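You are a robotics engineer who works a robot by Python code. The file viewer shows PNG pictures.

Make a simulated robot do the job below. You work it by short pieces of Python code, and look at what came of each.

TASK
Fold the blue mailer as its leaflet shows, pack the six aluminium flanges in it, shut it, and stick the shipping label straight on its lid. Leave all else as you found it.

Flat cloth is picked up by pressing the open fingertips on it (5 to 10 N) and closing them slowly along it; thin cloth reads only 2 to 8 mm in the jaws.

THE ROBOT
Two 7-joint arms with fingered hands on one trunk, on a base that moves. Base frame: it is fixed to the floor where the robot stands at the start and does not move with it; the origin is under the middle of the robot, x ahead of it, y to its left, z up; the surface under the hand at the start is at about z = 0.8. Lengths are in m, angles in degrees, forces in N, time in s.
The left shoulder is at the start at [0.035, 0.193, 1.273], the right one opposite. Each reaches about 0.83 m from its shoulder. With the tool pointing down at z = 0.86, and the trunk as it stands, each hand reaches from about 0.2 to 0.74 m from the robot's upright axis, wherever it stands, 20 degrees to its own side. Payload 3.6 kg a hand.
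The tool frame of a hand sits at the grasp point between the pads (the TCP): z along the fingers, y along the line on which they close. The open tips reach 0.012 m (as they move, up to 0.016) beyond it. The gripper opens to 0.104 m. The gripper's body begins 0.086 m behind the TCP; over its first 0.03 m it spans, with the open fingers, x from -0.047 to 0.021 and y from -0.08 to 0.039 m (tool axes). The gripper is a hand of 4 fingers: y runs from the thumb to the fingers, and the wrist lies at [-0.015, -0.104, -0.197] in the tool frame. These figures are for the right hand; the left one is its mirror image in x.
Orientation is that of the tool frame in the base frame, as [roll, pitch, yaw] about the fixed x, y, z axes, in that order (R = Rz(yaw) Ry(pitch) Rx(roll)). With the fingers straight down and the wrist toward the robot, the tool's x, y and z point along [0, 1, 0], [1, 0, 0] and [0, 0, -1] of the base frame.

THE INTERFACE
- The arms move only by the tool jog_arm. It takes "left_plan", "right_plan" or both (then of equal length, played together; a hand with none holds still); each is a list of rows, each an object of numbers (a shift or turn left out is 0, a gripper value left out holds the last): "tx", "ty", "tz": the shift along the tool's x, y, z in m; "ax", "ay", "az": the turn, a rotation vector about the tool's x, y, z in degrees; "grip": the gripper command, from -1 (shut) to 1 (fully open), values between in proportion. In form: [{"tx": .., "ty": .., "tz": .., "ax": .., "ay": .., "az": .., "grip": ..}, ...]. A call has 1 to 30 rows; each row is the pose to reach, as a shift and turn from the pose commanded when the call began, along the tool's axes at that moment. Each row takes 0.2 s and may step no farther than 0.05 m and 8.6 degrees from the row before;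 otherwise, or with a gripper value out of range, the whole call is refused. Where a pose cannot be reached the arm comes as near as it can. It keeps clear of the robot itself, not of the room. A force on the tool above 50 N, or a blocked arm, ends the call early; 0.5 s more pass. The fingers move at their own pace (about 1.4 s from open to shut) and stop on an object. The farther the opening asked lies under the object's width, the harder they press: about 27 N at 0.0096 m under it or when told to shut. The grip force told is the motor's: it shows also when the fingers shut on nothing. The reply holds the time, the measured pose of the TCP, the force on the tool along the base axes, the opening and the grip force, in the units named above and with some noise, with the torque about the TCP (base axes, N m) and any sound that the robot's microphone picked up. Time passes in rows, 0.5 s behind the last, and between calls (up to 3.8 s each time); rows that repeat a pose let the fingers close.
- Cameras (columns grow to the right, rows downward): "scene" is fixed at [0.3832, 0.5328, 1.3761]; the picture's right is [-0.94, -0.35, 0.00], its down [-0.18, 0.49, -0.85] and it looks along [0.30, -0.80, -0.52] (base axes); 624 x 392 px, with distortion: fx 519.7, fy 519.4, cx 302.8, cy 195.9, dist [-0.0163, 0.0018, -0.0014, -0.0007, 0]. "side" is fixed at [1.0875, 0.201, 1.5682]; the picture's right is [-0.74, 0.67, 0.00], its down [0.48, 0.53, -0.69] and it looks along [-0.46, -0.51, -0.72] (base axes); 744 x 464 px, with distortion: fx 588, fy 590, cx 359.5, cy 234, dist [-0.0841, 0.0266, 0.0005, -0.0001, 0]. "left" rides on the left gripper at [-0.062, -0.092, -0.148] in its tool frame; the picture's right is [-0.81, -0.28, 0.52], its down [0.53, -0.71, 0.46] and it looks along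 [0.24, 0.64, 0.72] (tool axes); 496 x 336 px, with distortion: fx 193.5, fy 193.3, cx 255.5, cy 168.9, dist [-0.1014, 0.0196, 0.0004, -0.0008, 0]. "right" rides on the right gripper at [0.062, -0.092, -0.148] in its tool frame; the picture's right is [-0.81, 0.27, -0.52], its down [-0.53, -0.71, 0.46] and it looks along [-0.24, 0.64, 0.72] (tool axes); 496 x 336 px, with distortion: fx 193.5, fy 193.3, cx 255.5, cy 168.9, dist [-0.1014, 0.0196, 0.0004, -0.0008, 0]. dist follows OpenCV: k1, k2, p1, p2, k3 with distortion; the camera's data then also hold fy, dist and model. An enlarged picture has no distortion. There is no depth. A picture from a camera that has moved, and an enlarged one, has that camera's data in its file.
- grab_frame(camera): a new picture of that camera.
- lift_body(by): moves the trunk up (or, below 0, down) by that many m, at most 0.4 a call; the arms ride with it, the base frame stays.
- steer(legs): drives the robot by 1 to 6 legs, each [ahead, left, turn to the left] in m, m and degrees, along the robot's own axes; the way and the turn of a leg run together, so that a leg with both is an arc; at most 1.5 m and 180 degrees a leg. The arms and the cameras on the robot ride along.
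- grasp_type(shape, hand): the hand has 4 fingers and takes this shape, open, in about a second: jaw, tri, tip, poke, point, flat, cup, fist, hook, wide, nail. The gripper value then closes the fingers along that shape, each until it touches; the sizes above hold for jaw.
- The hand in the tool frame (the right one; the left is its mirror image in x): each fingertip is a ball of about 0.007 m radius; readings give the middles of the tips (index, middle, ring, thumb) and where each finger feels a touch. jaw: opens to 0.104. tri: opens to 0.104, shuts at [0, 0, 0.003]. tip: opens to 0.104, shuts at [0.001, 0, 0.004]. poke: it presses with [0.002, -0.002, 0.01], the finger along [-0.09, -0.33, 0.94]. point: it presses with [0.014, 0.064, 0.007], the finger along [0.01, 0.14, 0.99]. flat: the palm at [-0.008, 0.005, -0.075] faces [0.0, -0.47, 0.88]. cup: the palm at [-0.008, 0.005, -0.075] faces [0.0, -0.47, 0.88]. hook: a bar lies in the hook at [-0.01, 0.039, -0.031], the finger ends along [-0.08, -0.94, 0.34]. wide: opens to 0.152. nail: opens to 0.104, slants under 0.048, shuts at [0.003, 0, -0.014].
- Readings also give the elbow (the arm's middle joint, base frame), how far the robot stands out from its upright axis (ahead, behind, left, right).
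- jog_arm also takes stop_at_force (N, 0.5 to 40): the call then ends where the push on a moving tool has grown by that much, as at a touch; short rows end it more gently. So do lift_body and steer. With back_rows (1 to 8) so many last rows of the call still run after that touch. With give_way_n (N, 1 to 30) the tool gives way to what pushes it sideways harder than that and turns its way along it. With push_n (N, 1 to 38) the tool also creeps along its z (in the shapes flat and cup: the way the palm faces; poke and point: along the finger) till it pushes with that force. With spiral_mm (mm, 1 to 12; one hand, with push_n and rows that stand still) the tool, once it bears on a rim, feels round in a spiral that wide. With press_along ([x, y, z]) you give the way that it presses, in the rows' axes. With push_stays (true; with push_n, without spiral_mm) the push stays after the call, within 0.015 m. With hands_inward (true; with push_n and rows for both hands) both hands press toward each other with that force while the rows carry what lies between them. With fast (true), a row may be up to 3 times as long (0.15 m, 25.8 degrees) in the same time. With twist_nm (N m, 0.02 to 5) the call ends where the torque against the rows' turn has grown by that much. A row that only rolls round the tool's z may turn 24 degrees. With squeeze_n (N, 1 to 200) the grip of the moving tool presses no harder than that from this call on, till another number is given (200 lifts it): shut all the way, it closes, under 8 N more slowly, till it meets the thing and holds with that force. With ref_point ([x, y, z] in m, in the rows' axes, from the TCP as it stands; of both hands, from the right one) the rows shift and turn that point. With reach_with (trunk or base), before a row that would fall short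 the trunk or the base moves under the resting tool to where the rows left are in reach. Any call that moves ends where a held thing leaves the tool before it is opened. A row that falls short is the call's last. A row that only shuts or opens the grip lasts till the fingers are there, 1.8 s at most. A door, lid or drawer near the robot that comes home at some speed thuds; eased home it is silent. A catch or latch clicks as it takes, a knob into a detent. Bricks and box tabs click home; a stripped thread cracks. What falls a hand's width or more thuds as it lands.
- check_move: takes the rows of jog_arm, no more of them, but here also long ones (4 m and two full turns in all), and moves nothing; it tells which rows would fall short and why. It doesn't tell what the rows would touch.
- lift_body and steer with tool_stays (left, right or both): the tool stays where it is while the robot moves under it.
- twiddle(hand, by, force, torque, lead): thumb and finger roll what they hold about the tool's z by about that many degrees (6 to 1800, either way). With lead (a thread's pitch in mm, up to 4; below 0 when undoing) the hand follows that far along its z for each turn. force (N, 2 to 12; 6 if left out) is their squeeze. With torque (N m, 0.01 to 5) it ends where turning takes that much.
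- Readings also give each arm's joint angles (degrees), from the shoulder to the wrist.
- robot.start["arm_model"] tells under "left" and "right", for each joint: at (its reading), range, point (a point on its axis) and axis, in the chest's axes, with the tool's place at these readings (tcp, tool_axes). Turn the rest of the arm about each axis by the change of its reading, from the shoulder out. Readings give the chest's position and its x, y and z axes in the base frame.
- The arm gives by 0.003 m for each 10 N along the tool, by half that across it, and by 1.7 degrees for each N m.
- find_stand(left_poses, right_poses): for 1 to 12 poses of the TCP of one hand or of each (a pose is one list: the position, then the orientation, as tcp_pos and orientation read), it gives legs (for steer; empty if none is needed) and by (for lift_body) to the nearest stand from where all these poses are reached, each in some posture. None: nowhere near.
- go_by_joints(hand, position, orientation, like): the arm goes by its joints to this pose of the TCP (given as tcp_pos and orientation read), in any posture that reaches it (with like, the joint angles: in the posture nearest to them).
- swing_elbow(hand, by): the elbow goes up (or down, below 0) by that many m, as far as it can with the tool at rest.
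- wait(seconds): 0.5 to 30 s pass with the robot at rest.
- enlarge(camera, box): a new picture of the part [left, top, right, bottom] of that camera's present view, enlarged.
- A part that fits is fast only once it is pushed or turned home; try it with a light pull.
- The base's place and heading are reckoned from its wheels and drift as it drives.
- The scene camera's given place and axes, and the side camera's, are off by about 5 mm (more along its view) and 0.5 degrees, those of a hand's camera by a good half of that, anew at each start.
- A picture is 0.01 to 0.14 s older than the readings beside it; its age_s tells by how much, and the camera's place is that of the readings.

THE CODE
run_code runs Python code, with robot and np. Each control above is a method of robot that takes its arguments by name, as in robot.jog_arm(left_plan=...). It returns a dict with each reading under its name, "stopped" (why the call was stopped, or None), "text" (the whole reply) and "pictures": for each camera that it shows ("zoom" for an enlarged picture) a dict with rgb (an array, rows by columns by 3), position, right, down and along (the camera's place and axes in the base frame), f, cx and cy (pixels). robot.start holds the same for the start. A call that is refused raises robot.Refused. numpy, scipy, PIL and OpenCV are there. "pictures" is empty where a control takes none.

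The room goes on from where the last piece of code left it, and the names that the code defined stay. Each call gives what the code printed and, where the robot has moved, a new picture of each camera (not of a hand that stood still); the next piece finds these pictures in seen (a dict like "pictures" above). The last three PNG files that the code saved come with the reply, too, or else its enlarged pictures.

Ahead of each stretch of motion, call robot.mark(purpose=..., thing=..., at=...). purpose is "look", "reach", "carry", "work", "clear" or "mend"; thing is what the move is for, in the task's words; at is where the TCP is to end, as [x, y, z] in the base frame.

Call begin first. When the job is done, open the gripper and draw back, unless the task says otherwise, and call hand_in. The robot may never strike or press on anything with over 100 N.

Request:
begin()

```text
The code runs in /workdir/runs/start0.
t: 0.0
left_tcp_pos: [0.4742, 0.0869, 1.0311]
left_orientation: [-180.0, 0.0, 90.0]
left_contact_force: [-0.6, -0.6, 0.1]
left_ft_torque: [-0.02, -0.01, -0.01]
left_grip_width: 0.1036
left_finger_force: 0.0
left_shape: jaw
left_fingertips: [[-0.0057, 0.0584, 0.0036], [0.0112, 0.0593, 0.0046], [0.028, 0.0604, 0.0002], [0.0002, -0.0585, 0.0018]]
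left_joint angles: [70.5, 35.1, -57.1, 120.2, 33.7, -97.7, 63.0]
left_elbow: [0.2662, 0.3507, 1.1263]
right_tcp_pos: [0.3846, -0.2956, 1.0535]
right_orientation: [180.0, -0.1, 90.0]
right_contact_force: [-0.7, 0.5, -0.3]
right_ft_torque: [-0.01, -0.03, 0.01]
right_grip_width: 0.1039
right_finger_force: 0.2
right_shape: jaw
right_fingertips: [[0.0067, 0.0576, 0.0024], [-0.0112, 0.0591, 0.0037], [-0.0279, 0.0596, 0.0002], [-0.0006, -0.0596, 0.0017]]
right_joint angles: [6.1, 97.5, 1.1, 137.5, 55.9, -56.6, 61.4]
right_elbow: [0.0727, -0.501, 1.3071]
trunk travel left (down, up): [-0.496, 0.04]
robot x, y, heading: [-0.0003, -0.0016, -0.0]
stands out: [0.551, 0.26, 0.426, 0.573]
chest position: [0.0171, 0.0003, 1.2788]
chest axes: [[0.961, 0.0, -0.2764], [0.0, 1.0, 0.0], [0.2764, 0.0, 0.961]]
at 0 s; pictures: scene, right, left, side
```

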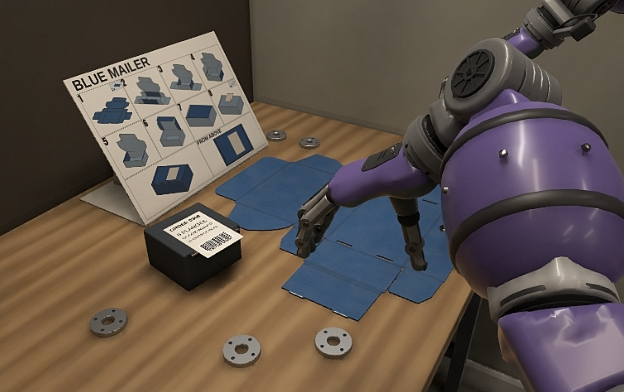

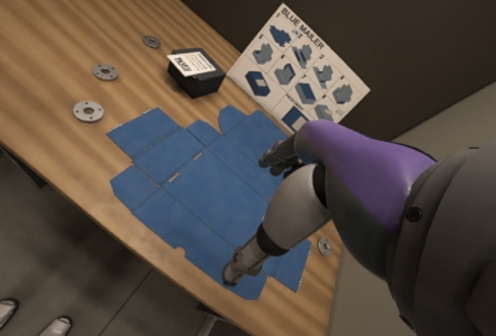

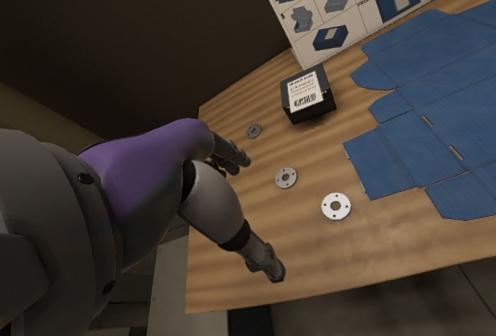

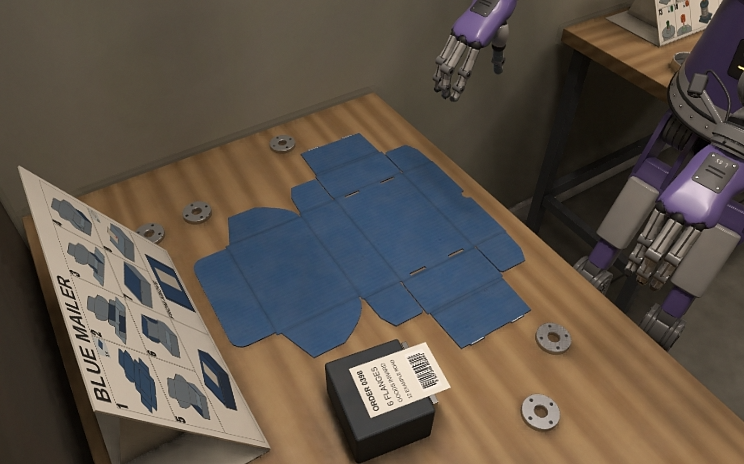

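```python
import numpy as np, cv2
from PIL import Image
print(robot.start.keys())
for k,v in robot.start['pictures'].items(): print(k,{a:b for a,b in v.items() if a!='rgb'})
r=robot.enlarge(camera='scene',box=[55,20,280,230])
Image.fromarray(r['pictures']['zoom']['rgb']).save('z1.png')
print(r['text'])
print({a:b for a,b in r['pictures']['zoom'].items() if a!='rgb'}, r['pictures']['zoom']['rgb'].shape)
print(robot.start['arm_model'])
```

```text
dict_keys(['stopped', 'text', 't', 'left_tcp_pos', 'left_orientation', 'left_contact_force', 'left_ft_torque', 'left_grip_width', 'left_finger_force', 'left_shape', 'left_fingertips', 'left_joint angles', 'left_elbow', 'right_tcp_pos', 'right_orientation', 'right_contact_force', 'right_ft_torque', 'right_grip_width', 'right_finger_force', 'right_shape', 'right_fingertips', 'right_joint angles', 'right_elbow', 'trunk travel left (down, up)', 'robot x, y, heading', 'stands out', 'chest position', 'chest axes', 'pictures', 'arm_model'])
scene {'position': array([0.3832, 0.5328, 1.3761]), 'right': array([-0.9363, -0.3513,  0.    ]), 'down': array([-0.1825,  0.4863, -0.8545]), 'along': array([ 0.3002, -0.8001, -0.5194]), 'f': 519.7, 'cx': 302.8, 'cy': 195.9, 'fy': 519.4, 'dist': array([-0.0163,  0.0018, -0.0014, -0.0007,  0.    ]), 'model': 'radial', 'age_s': 0.101}
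right {'position': array([ 0.2913, -0.2338,  1.201 ]), 'right': array([ 0.2755, -0.8098,  0.518 ]), 'down': array([-0.714 , -0.5332, -0.4537]), 'along': array([ 0.6436, -0.2449, -0.7251]), 'f': 193.5, 'cx': 255.5, 'cy': 168.9, 'fy': 193.3, 'dist': array([-0.1014,  0.0196,  0.0004, -0.0008,  0.    ]), 'model': 'radial', 'age_s': 0.129}
left {'position': array([0.3812, 0.0247, 1.1798]), 'right': array([-0.2741, -0.8114, -0.5162]), 'down': array([-0.7128,  0.5318, -0.4574]), 'along': array([ 0.6455,  0.2425, -0.7242]), 'f': 193.5, 'cx': 255.5, 'cy': 168.9, 'fy': 193.3, 'dist': array([-0.1014,  0.0196,  0.0004, -0.0008,  0.    ]), 'model': 'radial', 'age_s': 0.117}
side {'position': array([1.0875, 0.201 , 1.5682]), 'right': array([-0.7417,  0.6708,  0.    ]), 'down': array([ 0.4838,  0.5349, -0.6927]), 'along': array([-0.4647, -0.5138, -0.7212]), 'f': 588.0, 'cx': 359.5, 'cy': 234.0, 'fy': 590.0, 'dist': array([-0.0841,  0.0266,  0.0005, -0.0001,  0.    ]), 'model': 'radial', 'age_s': 0.123}
1.84 times; it has an f, cx and cy of its own
{'position': array([0.3832, 0.5328, 1.3761]), 'right': array([-0.9363, -0.3513,  0.    ]), 'down': array([-0.1825,  0.4863, -0.8545]), 'along': array([ 0.3002, -0.8001, -0.5194]), 'f': 957.3, 'cx': 561.9, 'cy': 324.9, 'age_s': 0.101} (388, 624, 3)
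{'left': {'at': [70.51, 35.11, -57.14, 120.18, 33.71, -97.74, 63.05], 'range': [[-66.0, 170.0], [-23.0, 147.0], [-147.0, 147.0], [2.0, 144.0], [-164.0, 164.0], [-115.0, 115.0], [-172.0, 172.0]], 'point': [[0.02, 0.1246, 0.0], [0.02, 0.1926, 0.0], [0.0922, 0.2464, -0.0255], [0.2792, 0.352, -0.0749], [0.3229, 0.2751, -0.0361], [0.3548, 0.1021, 0.05], [0.3987, 0.1021, 0.017]], 'axis': [[0.0, -1.0, 0.0], [0.3337, 0.0, 0.9427], [-0.7712, -0.5752, 0.273], [0.0139, -0.4439, -0.896], [-0.1626, 0.8831, -0.44], [-0.5359, -0.4535, -0.7121], [-0.799, -0.0001, 0.6013]], 'slides': [False, False, False, False, False, False, False], 'tcp': [0.5096, 0.0871, -0.1107], 'tool_axes': [[-0.0002, 1.0, -0.0001], [0.9611, 0.0002, 0.2762], [0.2762, -0.0001, -0.9611]]}, 'right': {'at': [6.08, 97.53, 1.14, 137.52, 55.85, -56.61, 61.4], 'range': [[-66.0, 170.0], [-23.0, 147.0], [-147.0, 147.0], [2.0, 144.0], [-164.0, 164.0], [-115.0, 115.0], [-172.0, 172.0]], 'point': [[0.02, -0.1246, 0.0], [0.02, -0.1926, 0.0], [0.0187, -0.2854, 0.0122], [0.0446, -0.5018, 0.0443], [0.1283, -0.4538, 0.0485], [0.2616, -0.3102, 0.0463], [0.3055, -0.3102, 0.0132]], 'axis': [[0.0, -1.0, 0.0], [-0.9944, 0.0, -0.106], [-0.0139, -0.9914, 0.1303], [-0.1248, 0.131, 0.9835], [0.6802, 0.7329, -0.0113], [0.5278, -0.4789, 0.7015], [0.7991, -0.0001, -0.6012]], 'slides': [False, False, False, False, False, False, False], 'tcp': [0.4164, -0.2953, -0.1144], 'tool_axes': [[0.0003, 1.0, 0.0001], [0.9611, -0.0003, 0.2763], [0.2763, 0.0001, -0.9611]]}}
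at 0 s; pictures: z1.png
```

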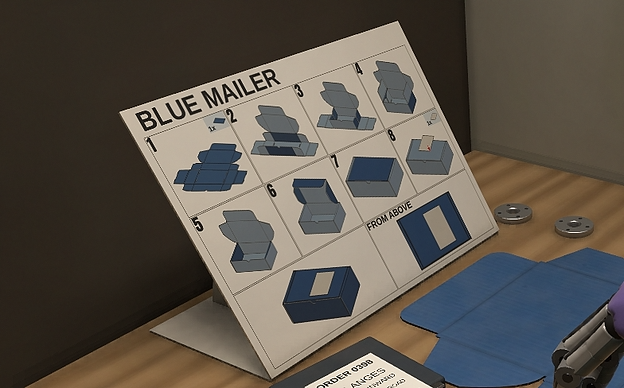

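```python
def zoom(cam,box,name=None):
    r=robot.enlarge(camera=cam,box=[int(b) for b in box]); p=r['pictures']['zoom']
    if name: Image.fromarray(p['rgb']).save(name)
    return p
Z1=zoom('scene',[80,62,180,128],'z1.png')
Z2=zoom('scene',[150,35,254,104],'z2.png')
Z3=zoom('scene',[100,100,210,172],'z3.png')
```

```text
at 0 s; pictures: z1.png, z2.png, z3.png
```

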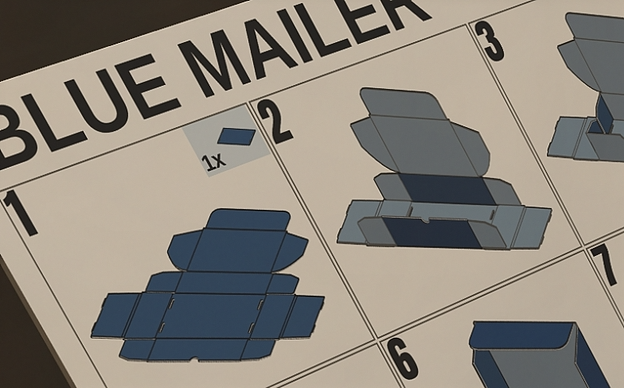

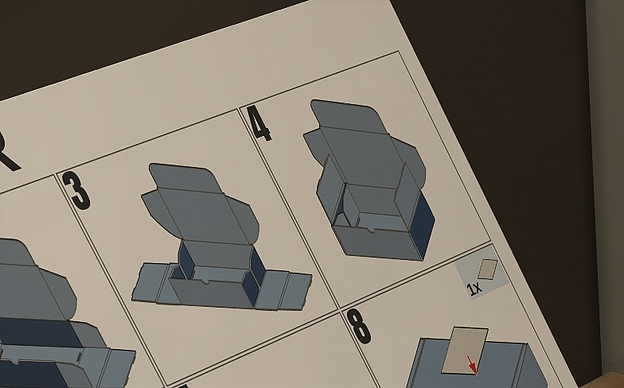

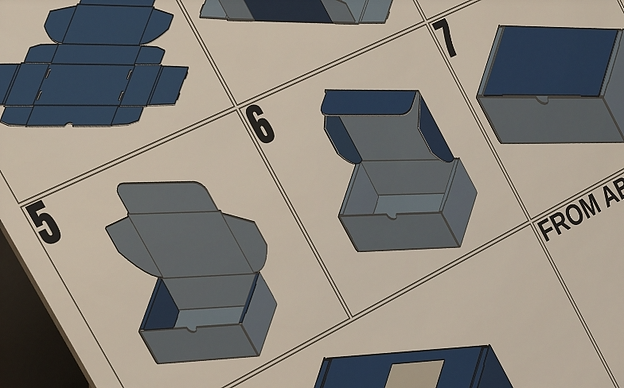

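```python
Z4=zoom('scene',[170,80,274,146],'z1.png')
Z5=zoom('scene',[130,120,280,215],'z2.png')
Z6=zoom('side',[20,170,280,440],'z3.png')
```

```text
at 0 s; pictures: z1.png, z2.png, z3.png
```

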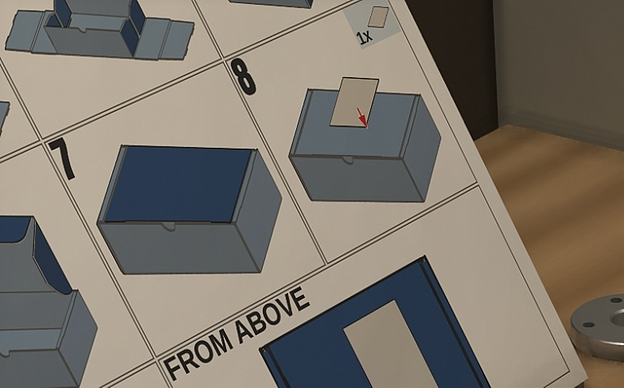

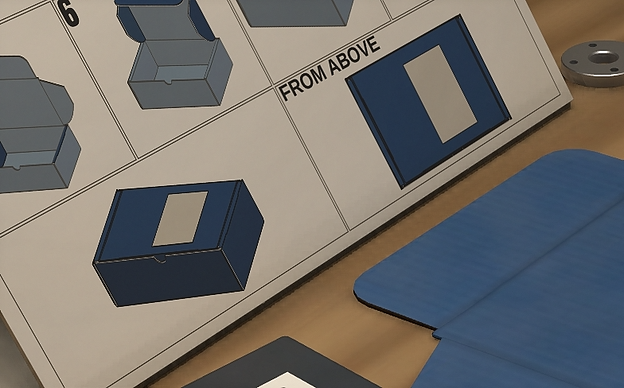

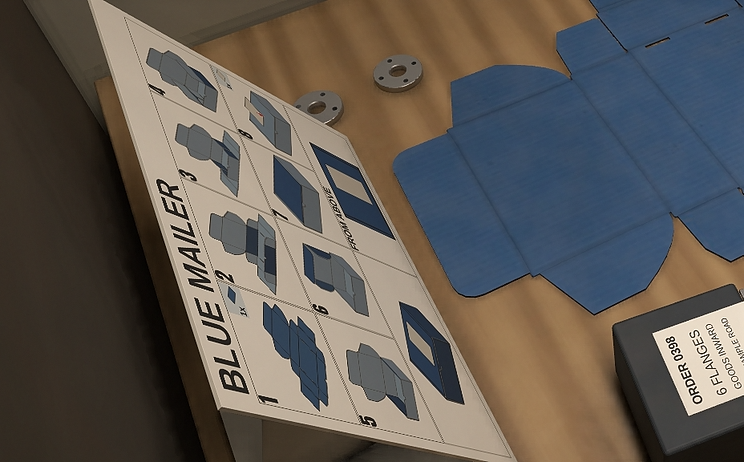

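```python
def proj(p,P):
    P=np.atleast_2d(np.array(P,float)); d=P-p['position']
    z=d@p['along']; x=d@p['right']/z; y=d@p['down']/z
    if 'dist' in p and p['dist'] is not None:
        k1,k2,p1,p2,k3=p['dist']; r2=x*x+y*y; s=1+k1*r2+k2*r2**2+k3*r2**3
        x,y=x*s+2*p1*x*y+p2*(r2+2*x*x), y*s+p1*(r2+2*y*y)+2*p2*x*y
    return np.stack([p['f']*x+p['cx'],p.get('fy',p['f'])*y+p['cy']],1)
def ray(p,uv):
    u,v=uv; x=(u-p['cx'])/p['f']; y=(v-p['cy'])/p.get('fy',p['f'])
    if 'dist' in p and p['dist'] is not None:
        k1,k2,p1,p2,k3=p['dist']; x0,y0=x,y
        for i in range(30):
            r2=x*x+y*y; s=1+k1*r2+k2*r2**2+k3*r2**3
            x=(x0-(2*p1*x*y+p2*(r2+2*x*x)))/s; y=(y0-(p1*(r2+2*y*y)+2*p2*x*y))/s
    d=p['along']+x*p['right']+y*p['down']; return d/np.linalg.norm(d)
def hit(p,uv,z):
    d=ray(p,uv); return p['position']+d*(z-p['position'][2])/d[2]
def tri(*obs):
    A=np.zeros((3,3)); b=np.zeros(3)
    for p,uv in obs:
        d=ray(p,uv); M=np.eye(3)-np.outer(d,d); A+=M; b+=M@p['position']
    X=np.linalg.solve(A,b)
    return X,[float(np.linalg.norm(np.cross(ray(p,uv),X-p['position']))) for p,uv in obs]
def ortho(p,x0,x1,y0,y1,z,res=0.001,grid=0.05):
    # picture: up = +x, left = +y
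    xs=np.arange(x1,x0,-res); ys=np.arange(y1,y0,-res)
    X,Y=np.meshgrid(xs,ys,indexing='ij')
    uv=proj(p,np.stack([X.ravel(),Y.ravel(),np.full(X.size,z)],1)).astype(np.float32)
    im=cv2.remap(p['rgb'],uv[:,0].reshape(X.shape),uv[:,1].reshape(X.shape),cv2.INTER_CUBIC)
    im=im.copy()
    if grid:
        for x in np.arange(np.ceil(x0/grid)*grid,x1,grid):
            r=int(round((x1-x)/res)); cv2.line(im,(0,r),(8,r),(255,255,0),1); cv2.putText(im,'%.2f'%x,(10,r+4),0,0.35,(255,255,0),1)
        for y in np.arange(np.ceil(y0/grid)*grid,y1,grid):
            c=int(round((y1-y)/res)); cv2.line(im,(c,0),(c,8),(255,255,0),1); cv2.putText(im,'%.2f'%y,(c-14,20),0,0.35,(255,255,0),1)
    return im
def save(im,n): Image.fromarray(im).save(n)
S0=robot.start['pictures']
ZS=zoom('side',[170,110,570,380],'z1.png')
save(ortho(ZS,0.25,0.95,-0.65,0.25,0.8),'o1.png')
save(ortho(S0['scene'],0.25,0.95,-0.65,0.25,0.8),'o2.png')
```

```text
at 0 s; pictures: z1.png, o1.png, o2.png
```

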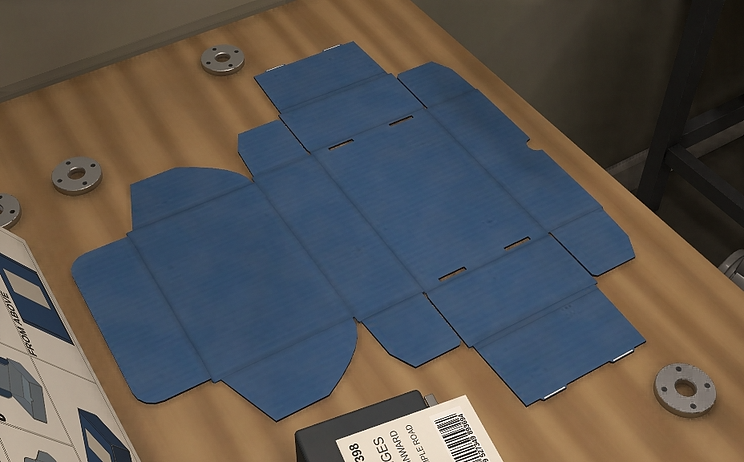

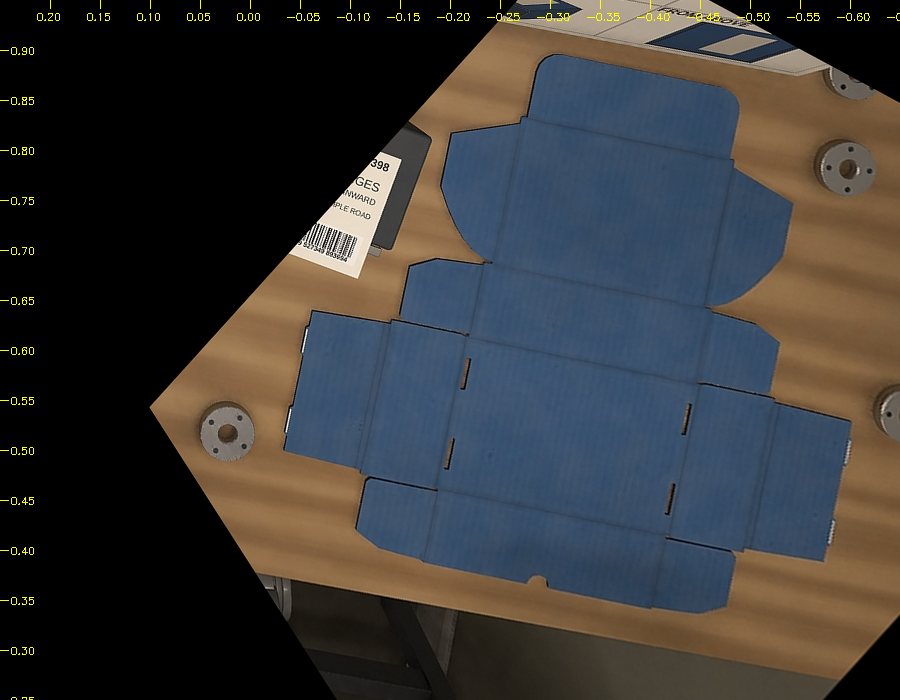

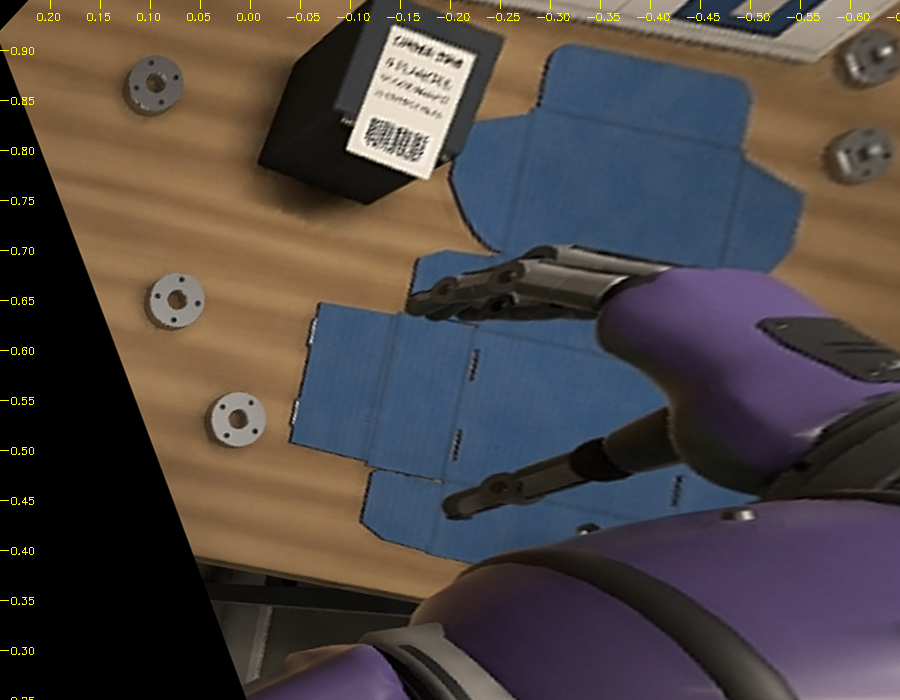

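```python
ZA=zoom('side',[380,230,540,350],'z1.png')
ZB=zoom('side',[280,125,440,225],'z2.png')
ZC=zoom('side',[310,330,470,464],'z3.png')
```

```text
at 0 s; pictures: z1.png, z2.png, z3.png
```

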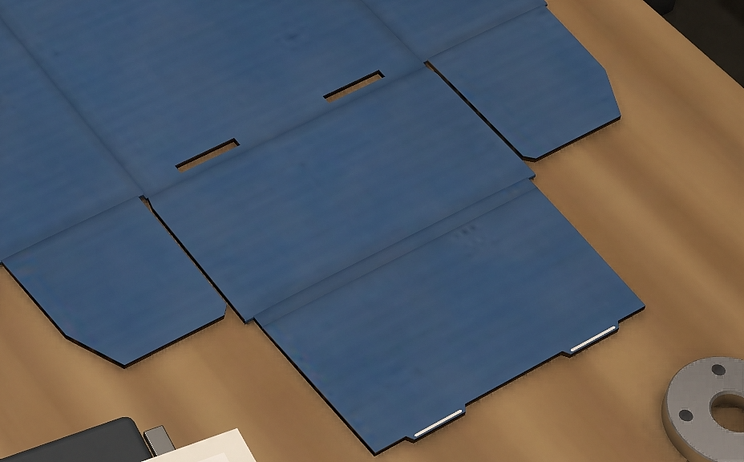

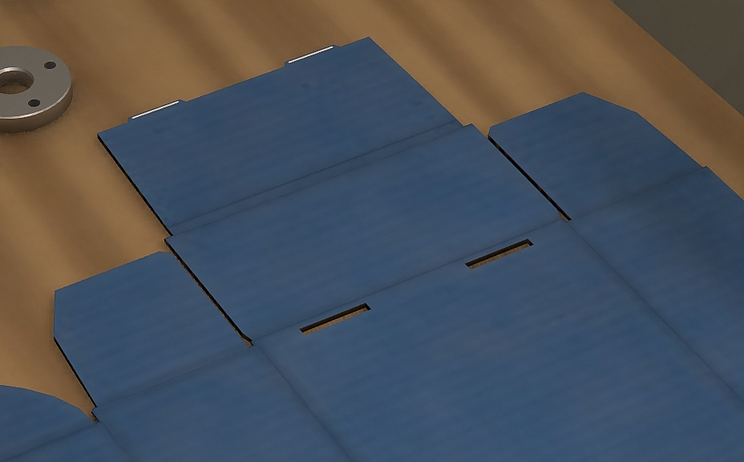

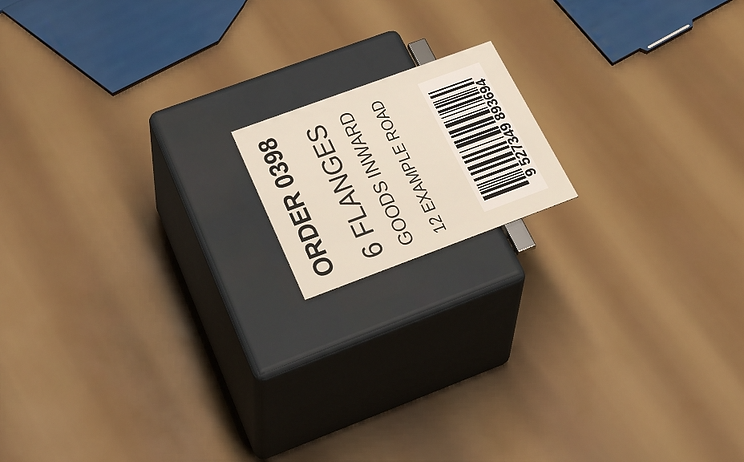

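```python
ZD=zoom('scene',[270,230,440,335],'z1.png')
ZE=zoom('scene',[130,195,270,295],'z2.png')
ZF=zoom('scene',[210,310,370,380],'z3.png')
```

```text
at 0 s; pictures: z1.png, z2.png, z3.png
```

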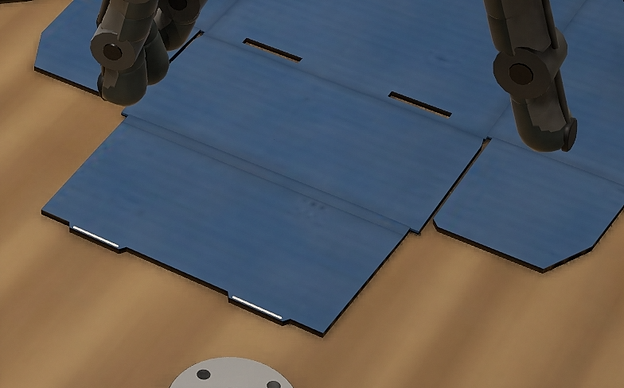

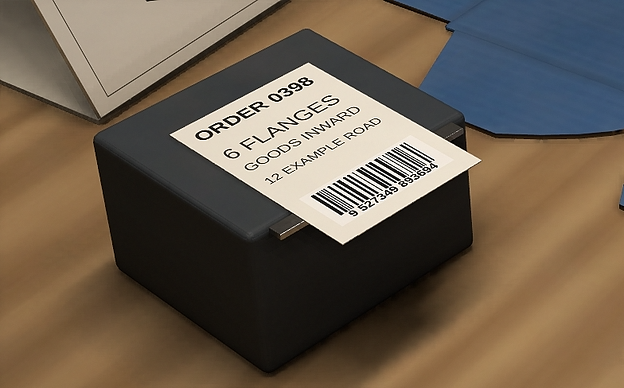

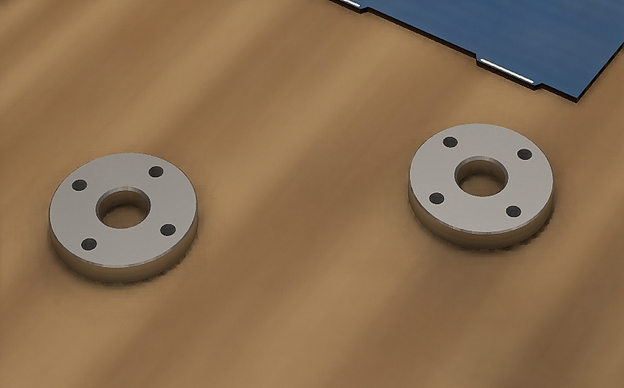

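```python
print(tri((ZA,(644,307)),(ZD,(323,331))))
print(tri((ZA,(374,452)),(ZD,(41,210))))
print(tri((ZA,(426,62)),(ZD,(487,138))))
print('label',tri((ZC,(232,131)),(ZE,(307,63))),tri((ZC,(305,299)),(ZE,(170,133))),tri((ZC,(578,196)),(ZE,(343,244))),tri((ZC,(492,41)),(ZE,(481,160))))
ZR=zoom('right',[60,80,260,280],'z1.png')
ZL=zoom('left',[310,90,496,240],'z2.png')
ZR2=zoom('right',[160,180,350,320],'z3.png')
```

```text
(array([ 0.50630891, -0.03131309,  0.80876705]), [0.0009690246852246183, 0.0009690246852245655])
(array([ 0.64373312, -0.05997923,  0.80849982]), [0.000641179836123529, 0.0006411798361235102])
(array([ 0.46722987, -0.18178623,  0.80809645]), [0.0003754906363990511, 0.00037549063639912277])
label (array([ 0.82100283, -0.11443386,  0.88195978]), [0.001107638135710191, 0.0011076381357103021]) (array([ 0.84734208, -0.04414458,  0.88251305]), [0.001878886581183255, 0.0018788865811832926]) (array([ 0.74095443, -0.00466844,  0.88144753]), [0.0013844859062999183, 0.001384485906300045]) (array([ 0.71462036, -0.07474189,  0.88179119]), [0.0011967102520705855, 0.0011967102520705432])
at 0 s; pictures: z1.png, z2.png, z3.png
```

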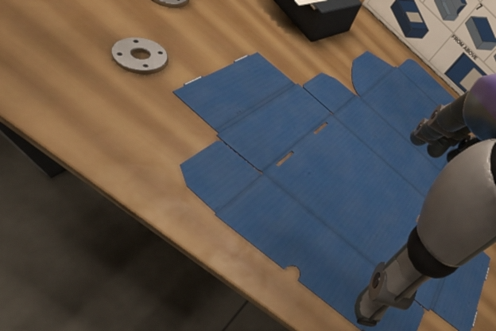

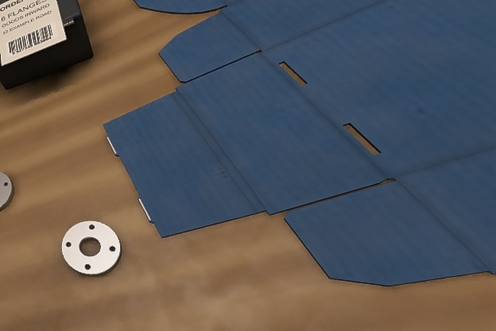

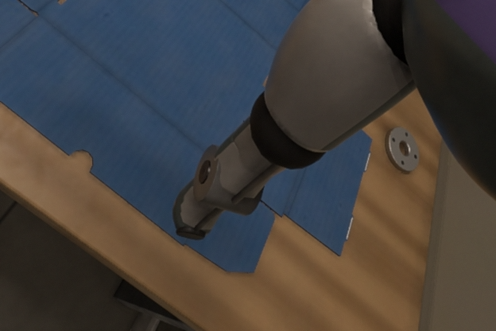

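```python
A=[(ZA,(644,307)),(ZD,(323,331)),(ZR,(173,92)),(ZL,(162,236))]
B=[(ZA,(374,452)),(ZD,(41,210)),(ZR,(256,52)),(ZL,(103,124))]
C=[(ZA,(426,62)),(ZD,(487,138)),(ZR,(262,173)),(ZL,(393,179))]
for O in (A,B,C):
    print(tri(*O)); print('hands',tri(*O[2:]))
    for o in O: print('  ',hit(*o,0.803).round(4))
save(ortho(ZS,0.32,0.92,-0.62,0.0,0.803,res=0.0005),'o1.png')
```

```text
(array([ 0.50284829, -0.03470155,  0.80202345]), [0.002300430861985809, 0.005161127310590024, 0.0036726105750524668, 0.0019535825498724264])
hands (array([ 0.50382782, -0.03401195,  0.7944257 ]), [0.00036597922023657995, 0.0003659792202365926])
   [ 0.5028 -0.0323  0.803 ]
   [ 0.5072 -0.0383  0.803 ]
   [ 0.499  -0.0382  0.803 ]
   [ 0.5015 -0.0328  0.803 ]
(array([ 0.64135374, -0.06219635,  0.80255271]), [0.0009487070360533341, 0.004952128742154391, 0.0033467882252709367, 0.0020777644688323204])
hands (array([ 0.64350768, -0.0614634 ,  0.79623341]), [0.0006843870047027063, 0.000684387004702684])
   [ 0.641  -0.0613  0.803 ]
   [ 0.6461 -0.0665  0.803 ]
   [ 0.6368 -0.0644  0.803 ]
   [ 0.6397 -0.0602  0.803 ]
(array([ 0.46362414, -0.18645371,  0.80177308]), [0.0021207202539757944, 0.004776461819154455, 0.0033216310800215673, 0.0017668257930775523])
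hands (array([ 0.46388268, -0.18798434,  0.79531032]), [0.0003361576077551216, 0.00033615760775489216])
   [ 0.4627 -0.1847  0.803 ]
   [ 0.4681 -0.1877  0.803 ]
   [ 0.4603 -0.1888  0.803 ]
   [ 0.4625 -0.1839  0.803 ]
at 0 s; pictures: o1.png
```

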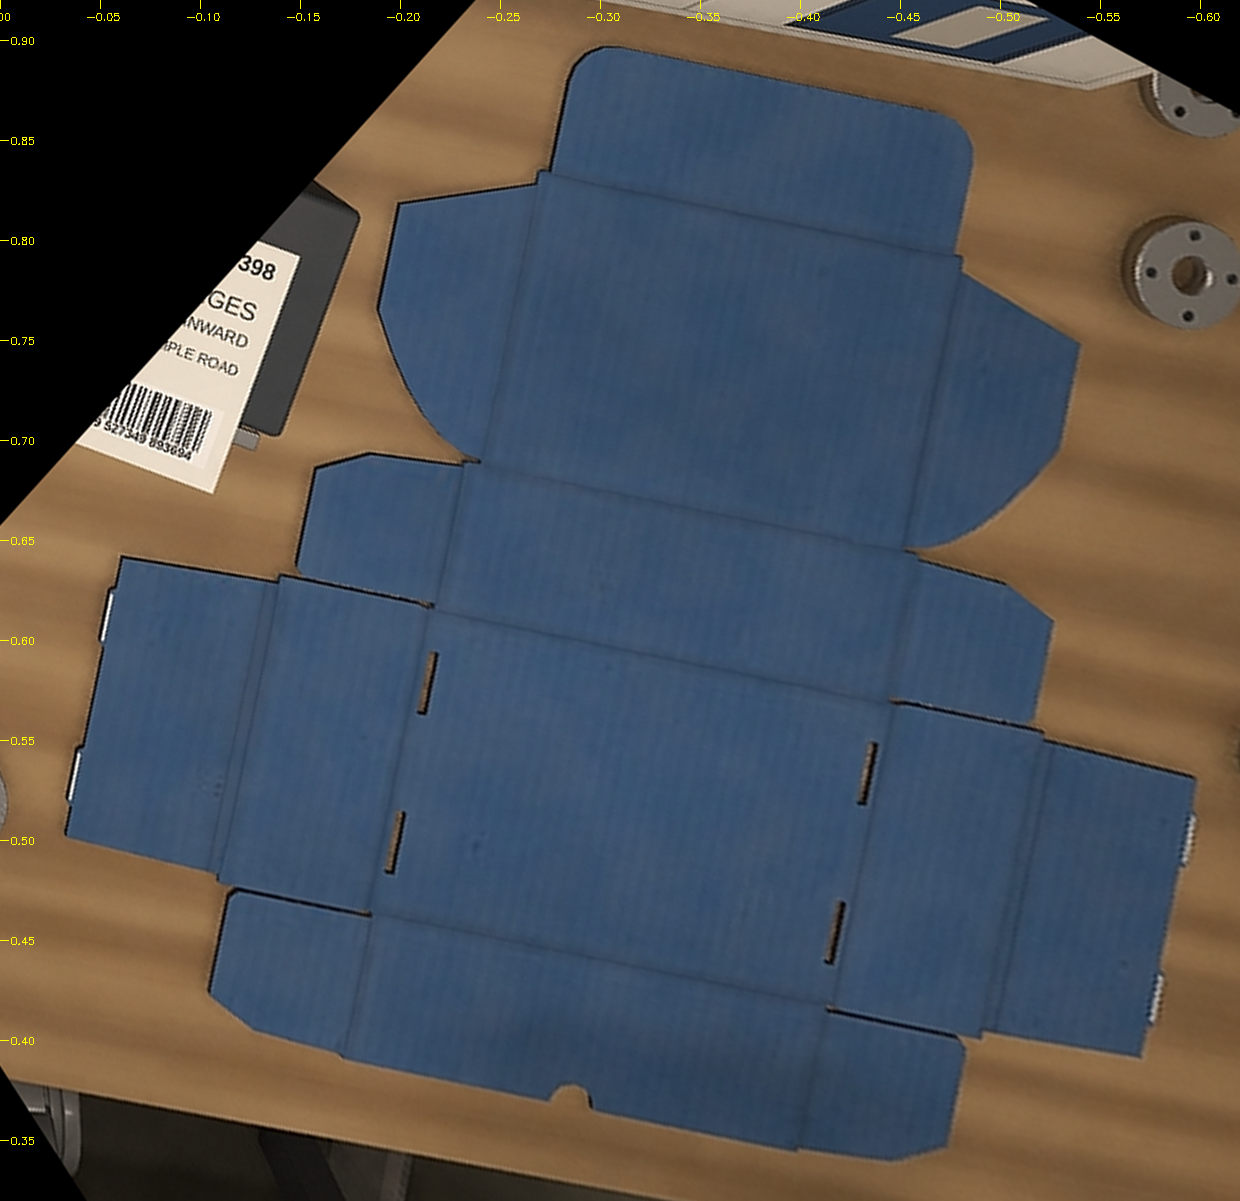

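```python
H1=zoom('scene',[285,170,445,280],'z1.png')
H2=zoom('side',[410,0,560,110],'z2.png')
from scipy.spatial.transform import Rotation as Rot
def Rz(d): return Rot.from_euler('z',d,degrees=True).as_matrix()
def orthoF(p,c,hd,u0,u1,v0,v1,z,res=0.0005,grid=0.02,lines=False):
    us=np.arange(u1,u0,-res); vs=np.arange(v1,v0,-res)
    U,V=np.meshgrid(us,vs,indexing='ij')
    P=np.stack([U.ravel(),V.ravel(),np.zeros(U.size)],1)@Rz(hd).T+np.array([c[0],c[1],z])
    uv=proj(p,P).astype(np.float32)
    im=cv2.remap(p['rgb'],uv[:,0].reshape(U.shape),uv[:,1].reshape(U.shape),cv2.INTER_CUBIC).copy()
    for x in np.arange(np.ceil(u0/grid)*grid,u1,grid):
        r=int(round((u1-x)/res)); cv2.line(im,(0,r),(8,r),(255,255,0),1); cv2.putText(im,'%d'%round(x*1000),(10,r+4),0,0.35,(255,255,0),1)
    for y in np.arange(np.ceil(v0/grid)*grid,v1,grid):
        cc=int(round((v1-y)/res)); cv2.line(im,(cc,0),(cc,8),(255,255,0),1); cv2.putText(im,'%d'%round(y*1000),(cc-10,20),0,0.35,(255,255,0),1)
    return im
save(orthoF(ZS,(0.516,-0.3156),-11.55,-0.2,0.42,-0.31,0.31,0.803),'o1.png')
```

```text
at 0 s; pictures: z1.png, z2.png, o1.png
```

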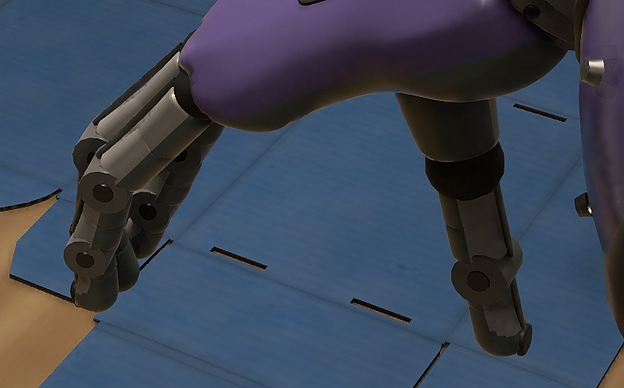

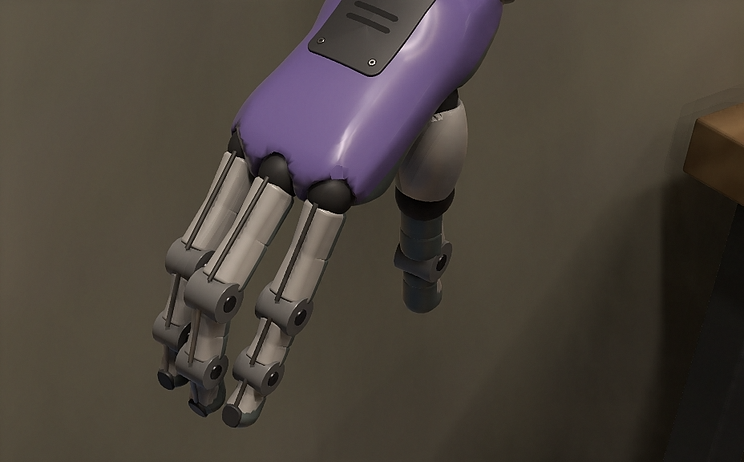

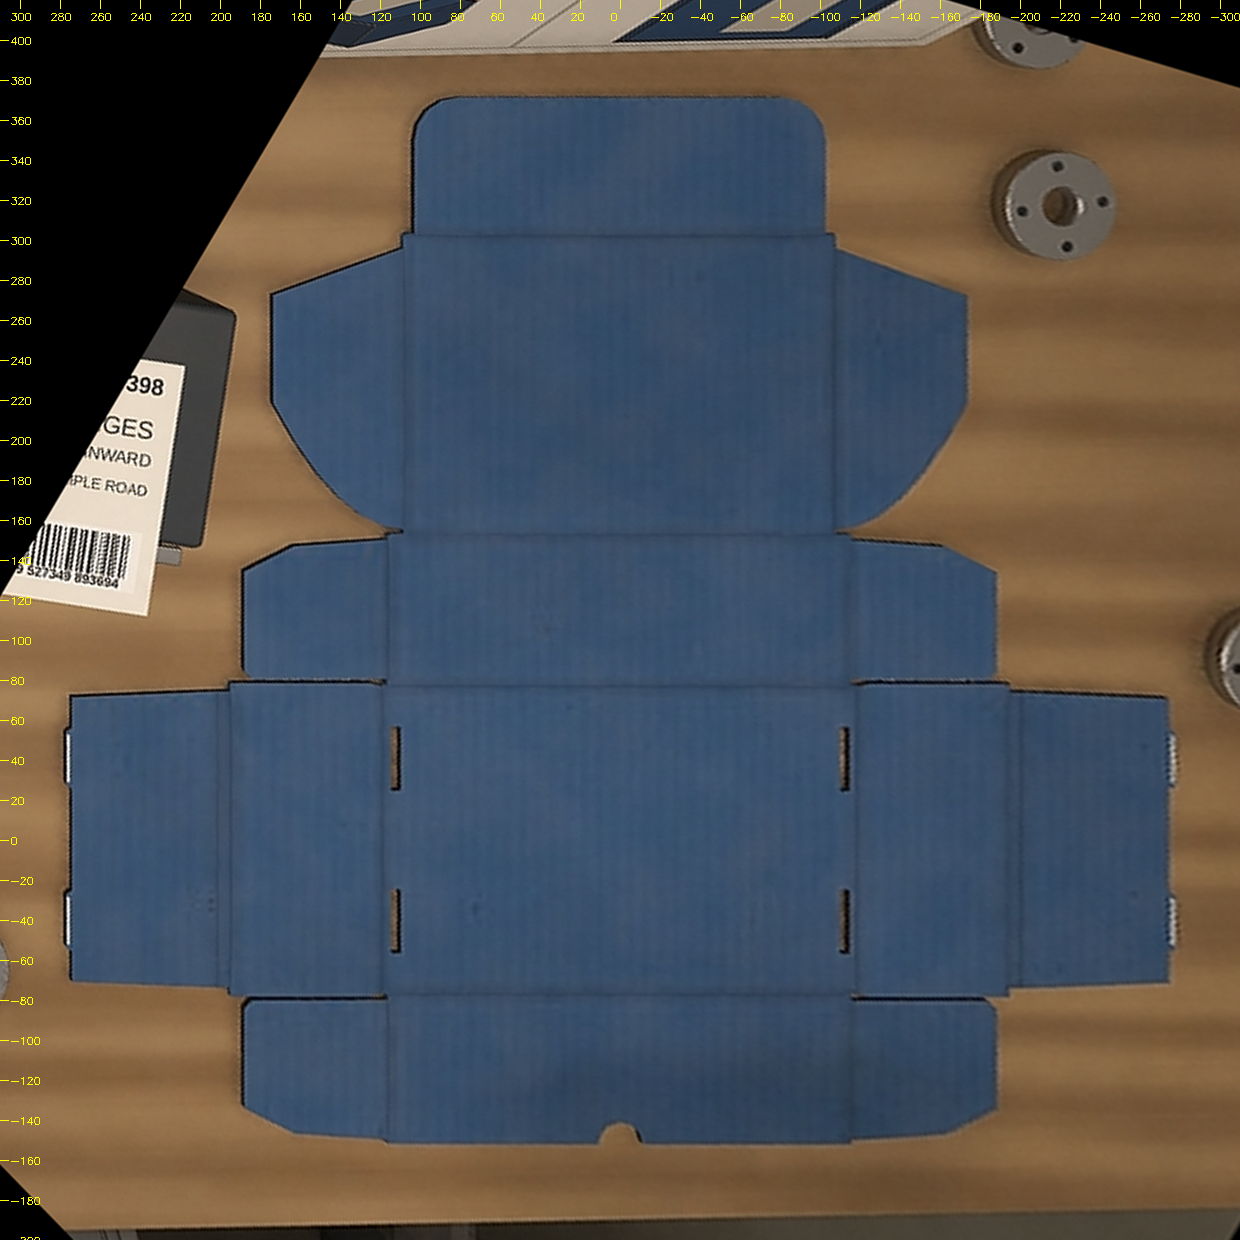

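```python
AM=robot.start['arm_model']
def rpy2R(o): return Rot.from_euler('xyz',o,degrees=True).as_matrix()
def R2rpy(R): return Rot.from_matrix(R).as_euler('xyz',degrees=True)
def rv(ax,deg): 
    ax=np.array(ax,float); return Rot.from_rotvec(ax/np.linalg.norm(ax)*np.radians(deg)).as_matrix()
def fk(h,q,pts=False):
    m=AM[h]; R=np.eye(3); t=np.zeros(3); P=[];Ax=[]
    for i in range(7):
        p=np.array(m['point'][i]); a=np.array(m['axis'][i])
        P.append(R@p+t); Ax.append(R@a)
        Ri=rv(a,q[i]-m['at'][i]); t=R@(p-Ri@p)+t; R=R@Ri
    pos=R@np.array(m['tcp'])+t; Rt=R@np.array(m['tool_axes']).T
    return (pos,Rt,np.array(P),np.array(Ax)) if pts else (pos,Rt)
st=robot.start
Cp=np.array(st['chest position']); CR=np.array(st['chest axes']).T
for h in ('left','right'):
    p,R,P,Ax=fk(h,st[h+'_joint angles'],True); print(CR@p+Cp, R2rpy(CR@R)); print((P@CR.T+Cp).round(3)); print('in tool',((P-p)@R).round(3), (Ax@R).round(2))
BOX={'c':np.array([0.516,-0.3156,0.800]),'hd':-11.55}
def Bp(u,v,z): return BOX['c']+Rz(BOX['hd'])@np.array([u,v,z])
R0=np.array([[0,1,0],[1,0,0],[0,0,-1.]]).T
def BR(yaw=0,pitch=0,roll=0):
    # yaw ccw about vertical; pitch>0: fingers point toward tool +y; roll>0: fingers point toward tool +x
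    return Rz(BOX['hd']+yaw)@R0@rv([1,0,0],-pitch)@rv([0,1,0],roll)
def pose(p,R): return [float(x) for x in list(p)+list(R2rpy(R))]
print(BR(0,30,0)[:,2],BR(0,0,30)[:,2])
for nm,L,Rr in [('wing90',[pose(Bp(0,0.04,0.01),BR(-20))],[pose(Bp(0.235,-0.15,0.01),BR(90,15))]),
   ('wing60',[pose(Bp(0,0.04,0.01),BR(-20))],[pose(Bp(0.235,-0.15,0.01),BR(60,15))]),
   ('R3',None,[pose(Bp(0.413,-0.205,0.01),BR(0,0))]),
   ('front',[pose(Bp(0,0.04,0.01),BR(-20))],[pose(Bp(-0.14,-0.05,0.01),BR(0,15))])]:
    kw={}
    if L: kw['left_poses']=L
    kw['right_poses']=Rr
    r=robot.find_stand(**kw); print(nm,r['text'])
zoom('side',[540,20,744,380],'z1.png');
```

```text
[0.47631595 0.08718515 1.03182598] [1.79963699e+02 3.67295065e-02 8.99480082e+01]
[[0.036 0.125 1.273]
 [0.036 0.193 1.273]
 [0.099 0.247 1.229]
 [0.265 0.352 1.13 ]
 [0.317 0.275 1.155]
 [0.372 0.102 1.229]
 [0.405 0.102 1.185]]
in tool [[ 0.037 -0.44  -0.242]
 [ 0.105 -0.44  -0.242]
 [ 0.159 -0.378 -0.197]
 [ 0.265 -0.212 -0.098]
 [ 0.188 -0.159 -0.123]
 [ 0.015 -0.104 -0.197]
 [ 0.015 -0.071 -0.153]] [[-1.    0.    0.  ]
 [ 0.    0.58 -0.81]
 [-0.58 -0.66 -0.48]
 [-0.44 -0.23  0.86]
 [ 0.88 -0.28  0.38]
 [-0.45 -0.71  0.54]
 [-0.   -0.6  -0.8 ]]
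[ 0.38552024 -0.29494628  1.0535532 ] [-1.79943982e+02 -6.83646092e-02  8.99477294e+01]
[[ 0.036 -0.124  1.273]
 [ 0.036 -0.192  1.273]
 [ 0.038 -0.285  1.285]
 [ 0.072 -0.502  1.309]
 [ 0.154 -0.454  1.29 ]
 [ 0.281 -0.31   1.251]
 [ 0.314 -0.31   1.207]]
in tool [[ 0.171 -0.35  -0.219]
 [ 0.103 -0.35  -0.219]
 [ 0.01  -0.347 -0.231]
 [-0.207 -0.313 -0.255]
 [-0.159 -0.232 -0.236]
 [-0.015 -0.104 -0.197]
 [-0.015 -0.071 -0.153]] [[-1.    0.   -0.  ]
 [-0.   -0.99 -0.17]
 [-0.99  0.02 -0.13]
 [ 0.13  0.15 -0.98]
 [ 0.73  0.65  0.2 ]
 [-0.48  0.7  -0.53]
 [ 0.    0.6   0.8 ]]
[ 0.48987518 -0.1001115  -0.8660254 ] [ 0.1001115   0.48987518 -0.8660254 ]
wing90 legs: [[0.3, -0.225, 0.0]]
by: -0.1
wing60 legs: [[0.225, -0.15, 0.0]]
by: -0.1
R3 legs: [[0.3, -0.225, 0.0]]
by: -0.1
front legs: [[0.15, -0.15, 0.0]]
by: 0.0
at 0 s; pictures: scene, side, z1.png
```

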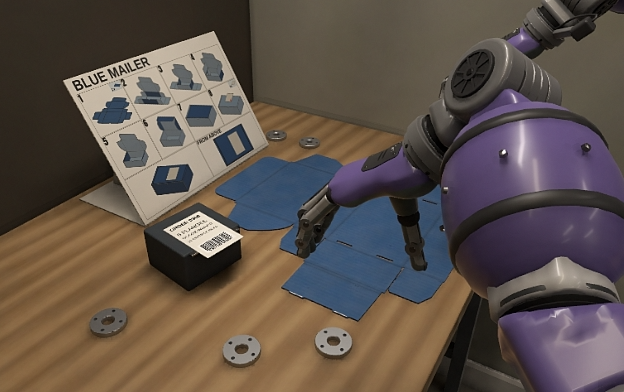

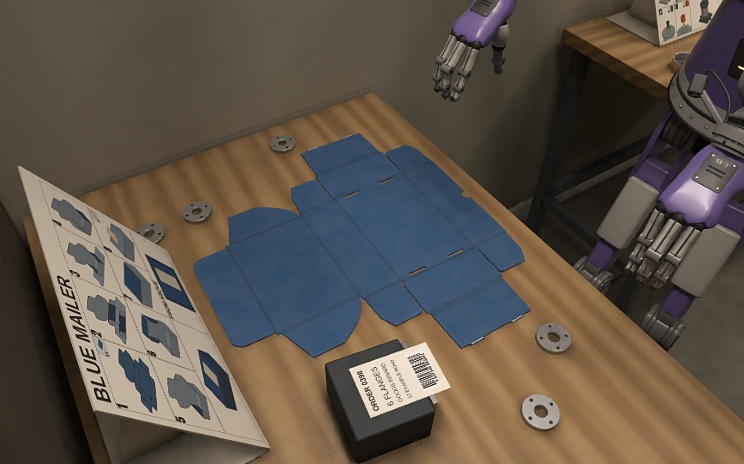

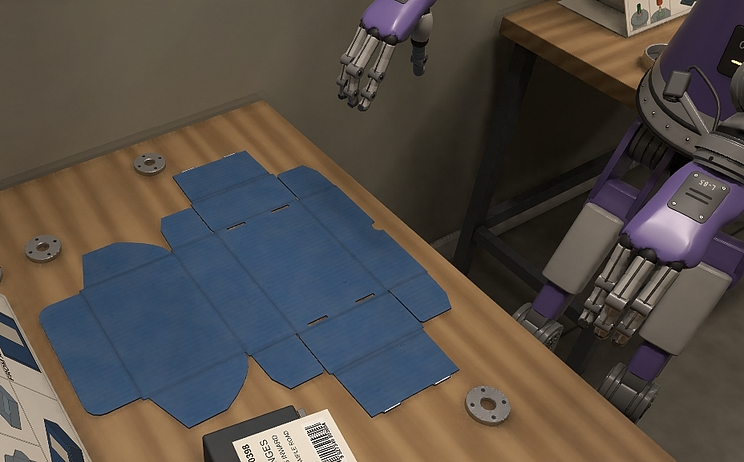

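```python
def toB(P): return (np.array(P)-BOX['c'])@Rz(BOX['hd'])
sd=S0['side']; sc=S0['scene']
for nm,uv,z in [('table corner FR',(372,93),0.8),('table edge R',(80,187),0.8),('table front',(740,410),0.8),('skirting bottom',(520,225),0.0),('skirting top',(515,208),0.08),('bench leg',(532,228),0),('bench corner',(564,29),0.8),('bench edge',(668,86),0.8),('bench edge2',(604,17),0.8),('table BR',(22,212),0.8)]:
    P=hit(sd,uv,z); print(nm,P.round(3),toB(P).round(3))
for nm,uv,z in [('table BR',(254,101),0.8),('table R edge',(400,135),0.8),('skirt',(500,385),0)]:
    P=hit(sc,uv,z); print(nm,P.round(3),toB(P).round(3))
zoom('side',[490,130,744,360],'z1.png');
zoom('right',[0,140,330,336],'z2.png');
zoom('right',[260,120,496,336],'z3.png');
```

```text
table corner FR [ 0.261 -0.669  0.8  ] [-0.179 -0.397  0.   ]
table edge R [ 0.92  -0.818  0.8  ] [ 0.497 -0.412  0.   ]
table front [0.419 0.286 0.8  ] [-0.215  0.57   0.   ]
skirting bottom [-0.404 -0.544  0.   ] [-0.856 -0.408 -0.8  ]
skirting top [-0.386 -0.573  0.08 ] [-0.832 -0.433 -0.72 ]
bench leg [-0.425 -0.504  0.   ] [-0.885 -0.373 -0.8  ]
bench corner [-0.366 -0.551  0.8  ] [-0.817 -0.407  0.   ]
bench edge [-0.314 -0.21   0.8  ] [-0.834 -0.062  0.   ]
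bench edge2 [-0.522 -0.517  0.8  ] [-0.977 -0.405  0.   ]
table BR [ 1.036 -0.827  0.8  ] [ 0.612 -0.397  0.   ]
table BR [ 1.051 -0.824  0.8  ] [ 0.626 -0.391  0.   ]
table R edge [ 0.584 -0.736  0.8  ] [ 0.151 -0.398  0.   ]
skirt [ 0.178 -0.716  0.   ] [-0.251 -0.46  -0.8  ]
at 0 s; pictures: z1.png, z2.png, z3.png
```

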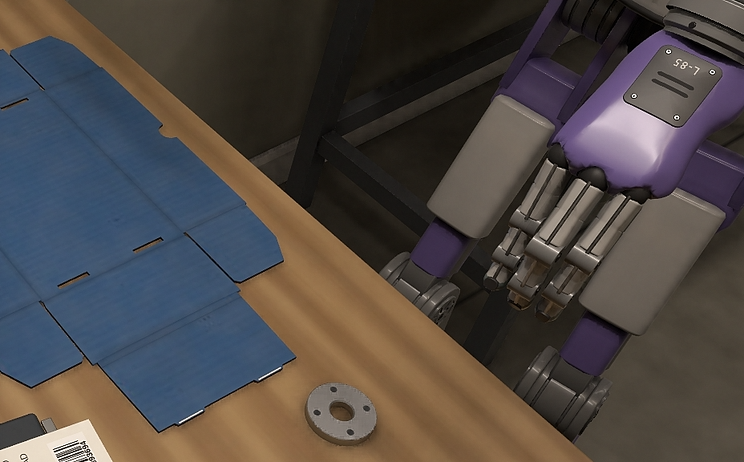

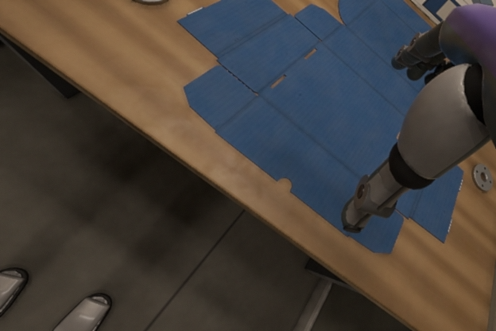

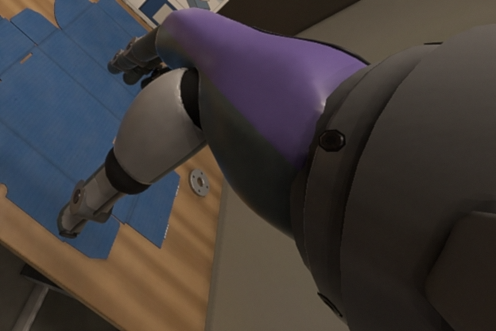

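```python
ZLg=zoom('side',[490,130,744,360])
def hitY(p,uv,y):
    d=ray(p,uv); return p['position']+d*(y-p['position'][1])/d[1]
for yy in (0.08,0.1,0.12):
    print(yy,'R knee',hitY(ZLg,(420,290),-yy).round(3),'L knee',hitY(ZLg,(560,395),yy).round(3))
    print('   R plate top',hitY(ZLg,(522,115),-yy).round(3),'bot',hitY(ZLg,(455,222),-yy).round(3),'L plate bot',hitY(ZLg,(612,318),yy).round(3),'R hip',hitY(ZLg,(590,15),-yy).round(3))
ZFt=zoom('right',[0,140,330,336])
print('toes',hit(ZFt,(105,297),0.04),hit(ZFt,(24,272),0.04))
print('leg',hit(ZFt,(76,97),0.0), toB(hit(ZFt,(76,97),0.0)))
ZW=zoom('right',[300,200,400,336],'z1.png')
ZW2=zoom('scene',[420,270,540,392],'z2.png')
ZW3=zoom('side',[330,40,600,260],'z3.png')
```

```text
0.08 R knee [ 0.092 -0.08   0.516] L knee [-0.173  0.08   0.213]
   R plate top [ 0.015 -0.08   0.749] bot [ 0.077 -0.08   0.624] L plate bot [-0.186  0.08   0.377] R hip [-0.057 -0.08   0.845]
0.1 R knee [ 0.021 -0.1    0.441] L knee [0.036 0.1   0.437]
   R plate top [-0.061 -0.1    0.69 ] bot [ 0.005 -0.1    0.557] L plate bot [0.024 0.1   0.574] R hip [-0.138 -0.1    0.794]
0.12 R knee [-0.05  -0.12   0.366] L knee [0.244 0.12  0.661]
   R plate top [-0.137 -0.12   0.632] bot [-0.067 -0.12   0.49 ] L plate bot [0.235 0.12  0.771] R hip [-0.22  -0.12   0.743]
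toes [ 0.09250633 -0.11279299  0.04      ] [0.09444287 0.07603672 0.04      ]
leg [0.49293725 0.35270718 0.        ] [-0.15640621  0.6501565  -0.8       ]
at 0 s; pictures: z1.png, z2.png, z3.png
```

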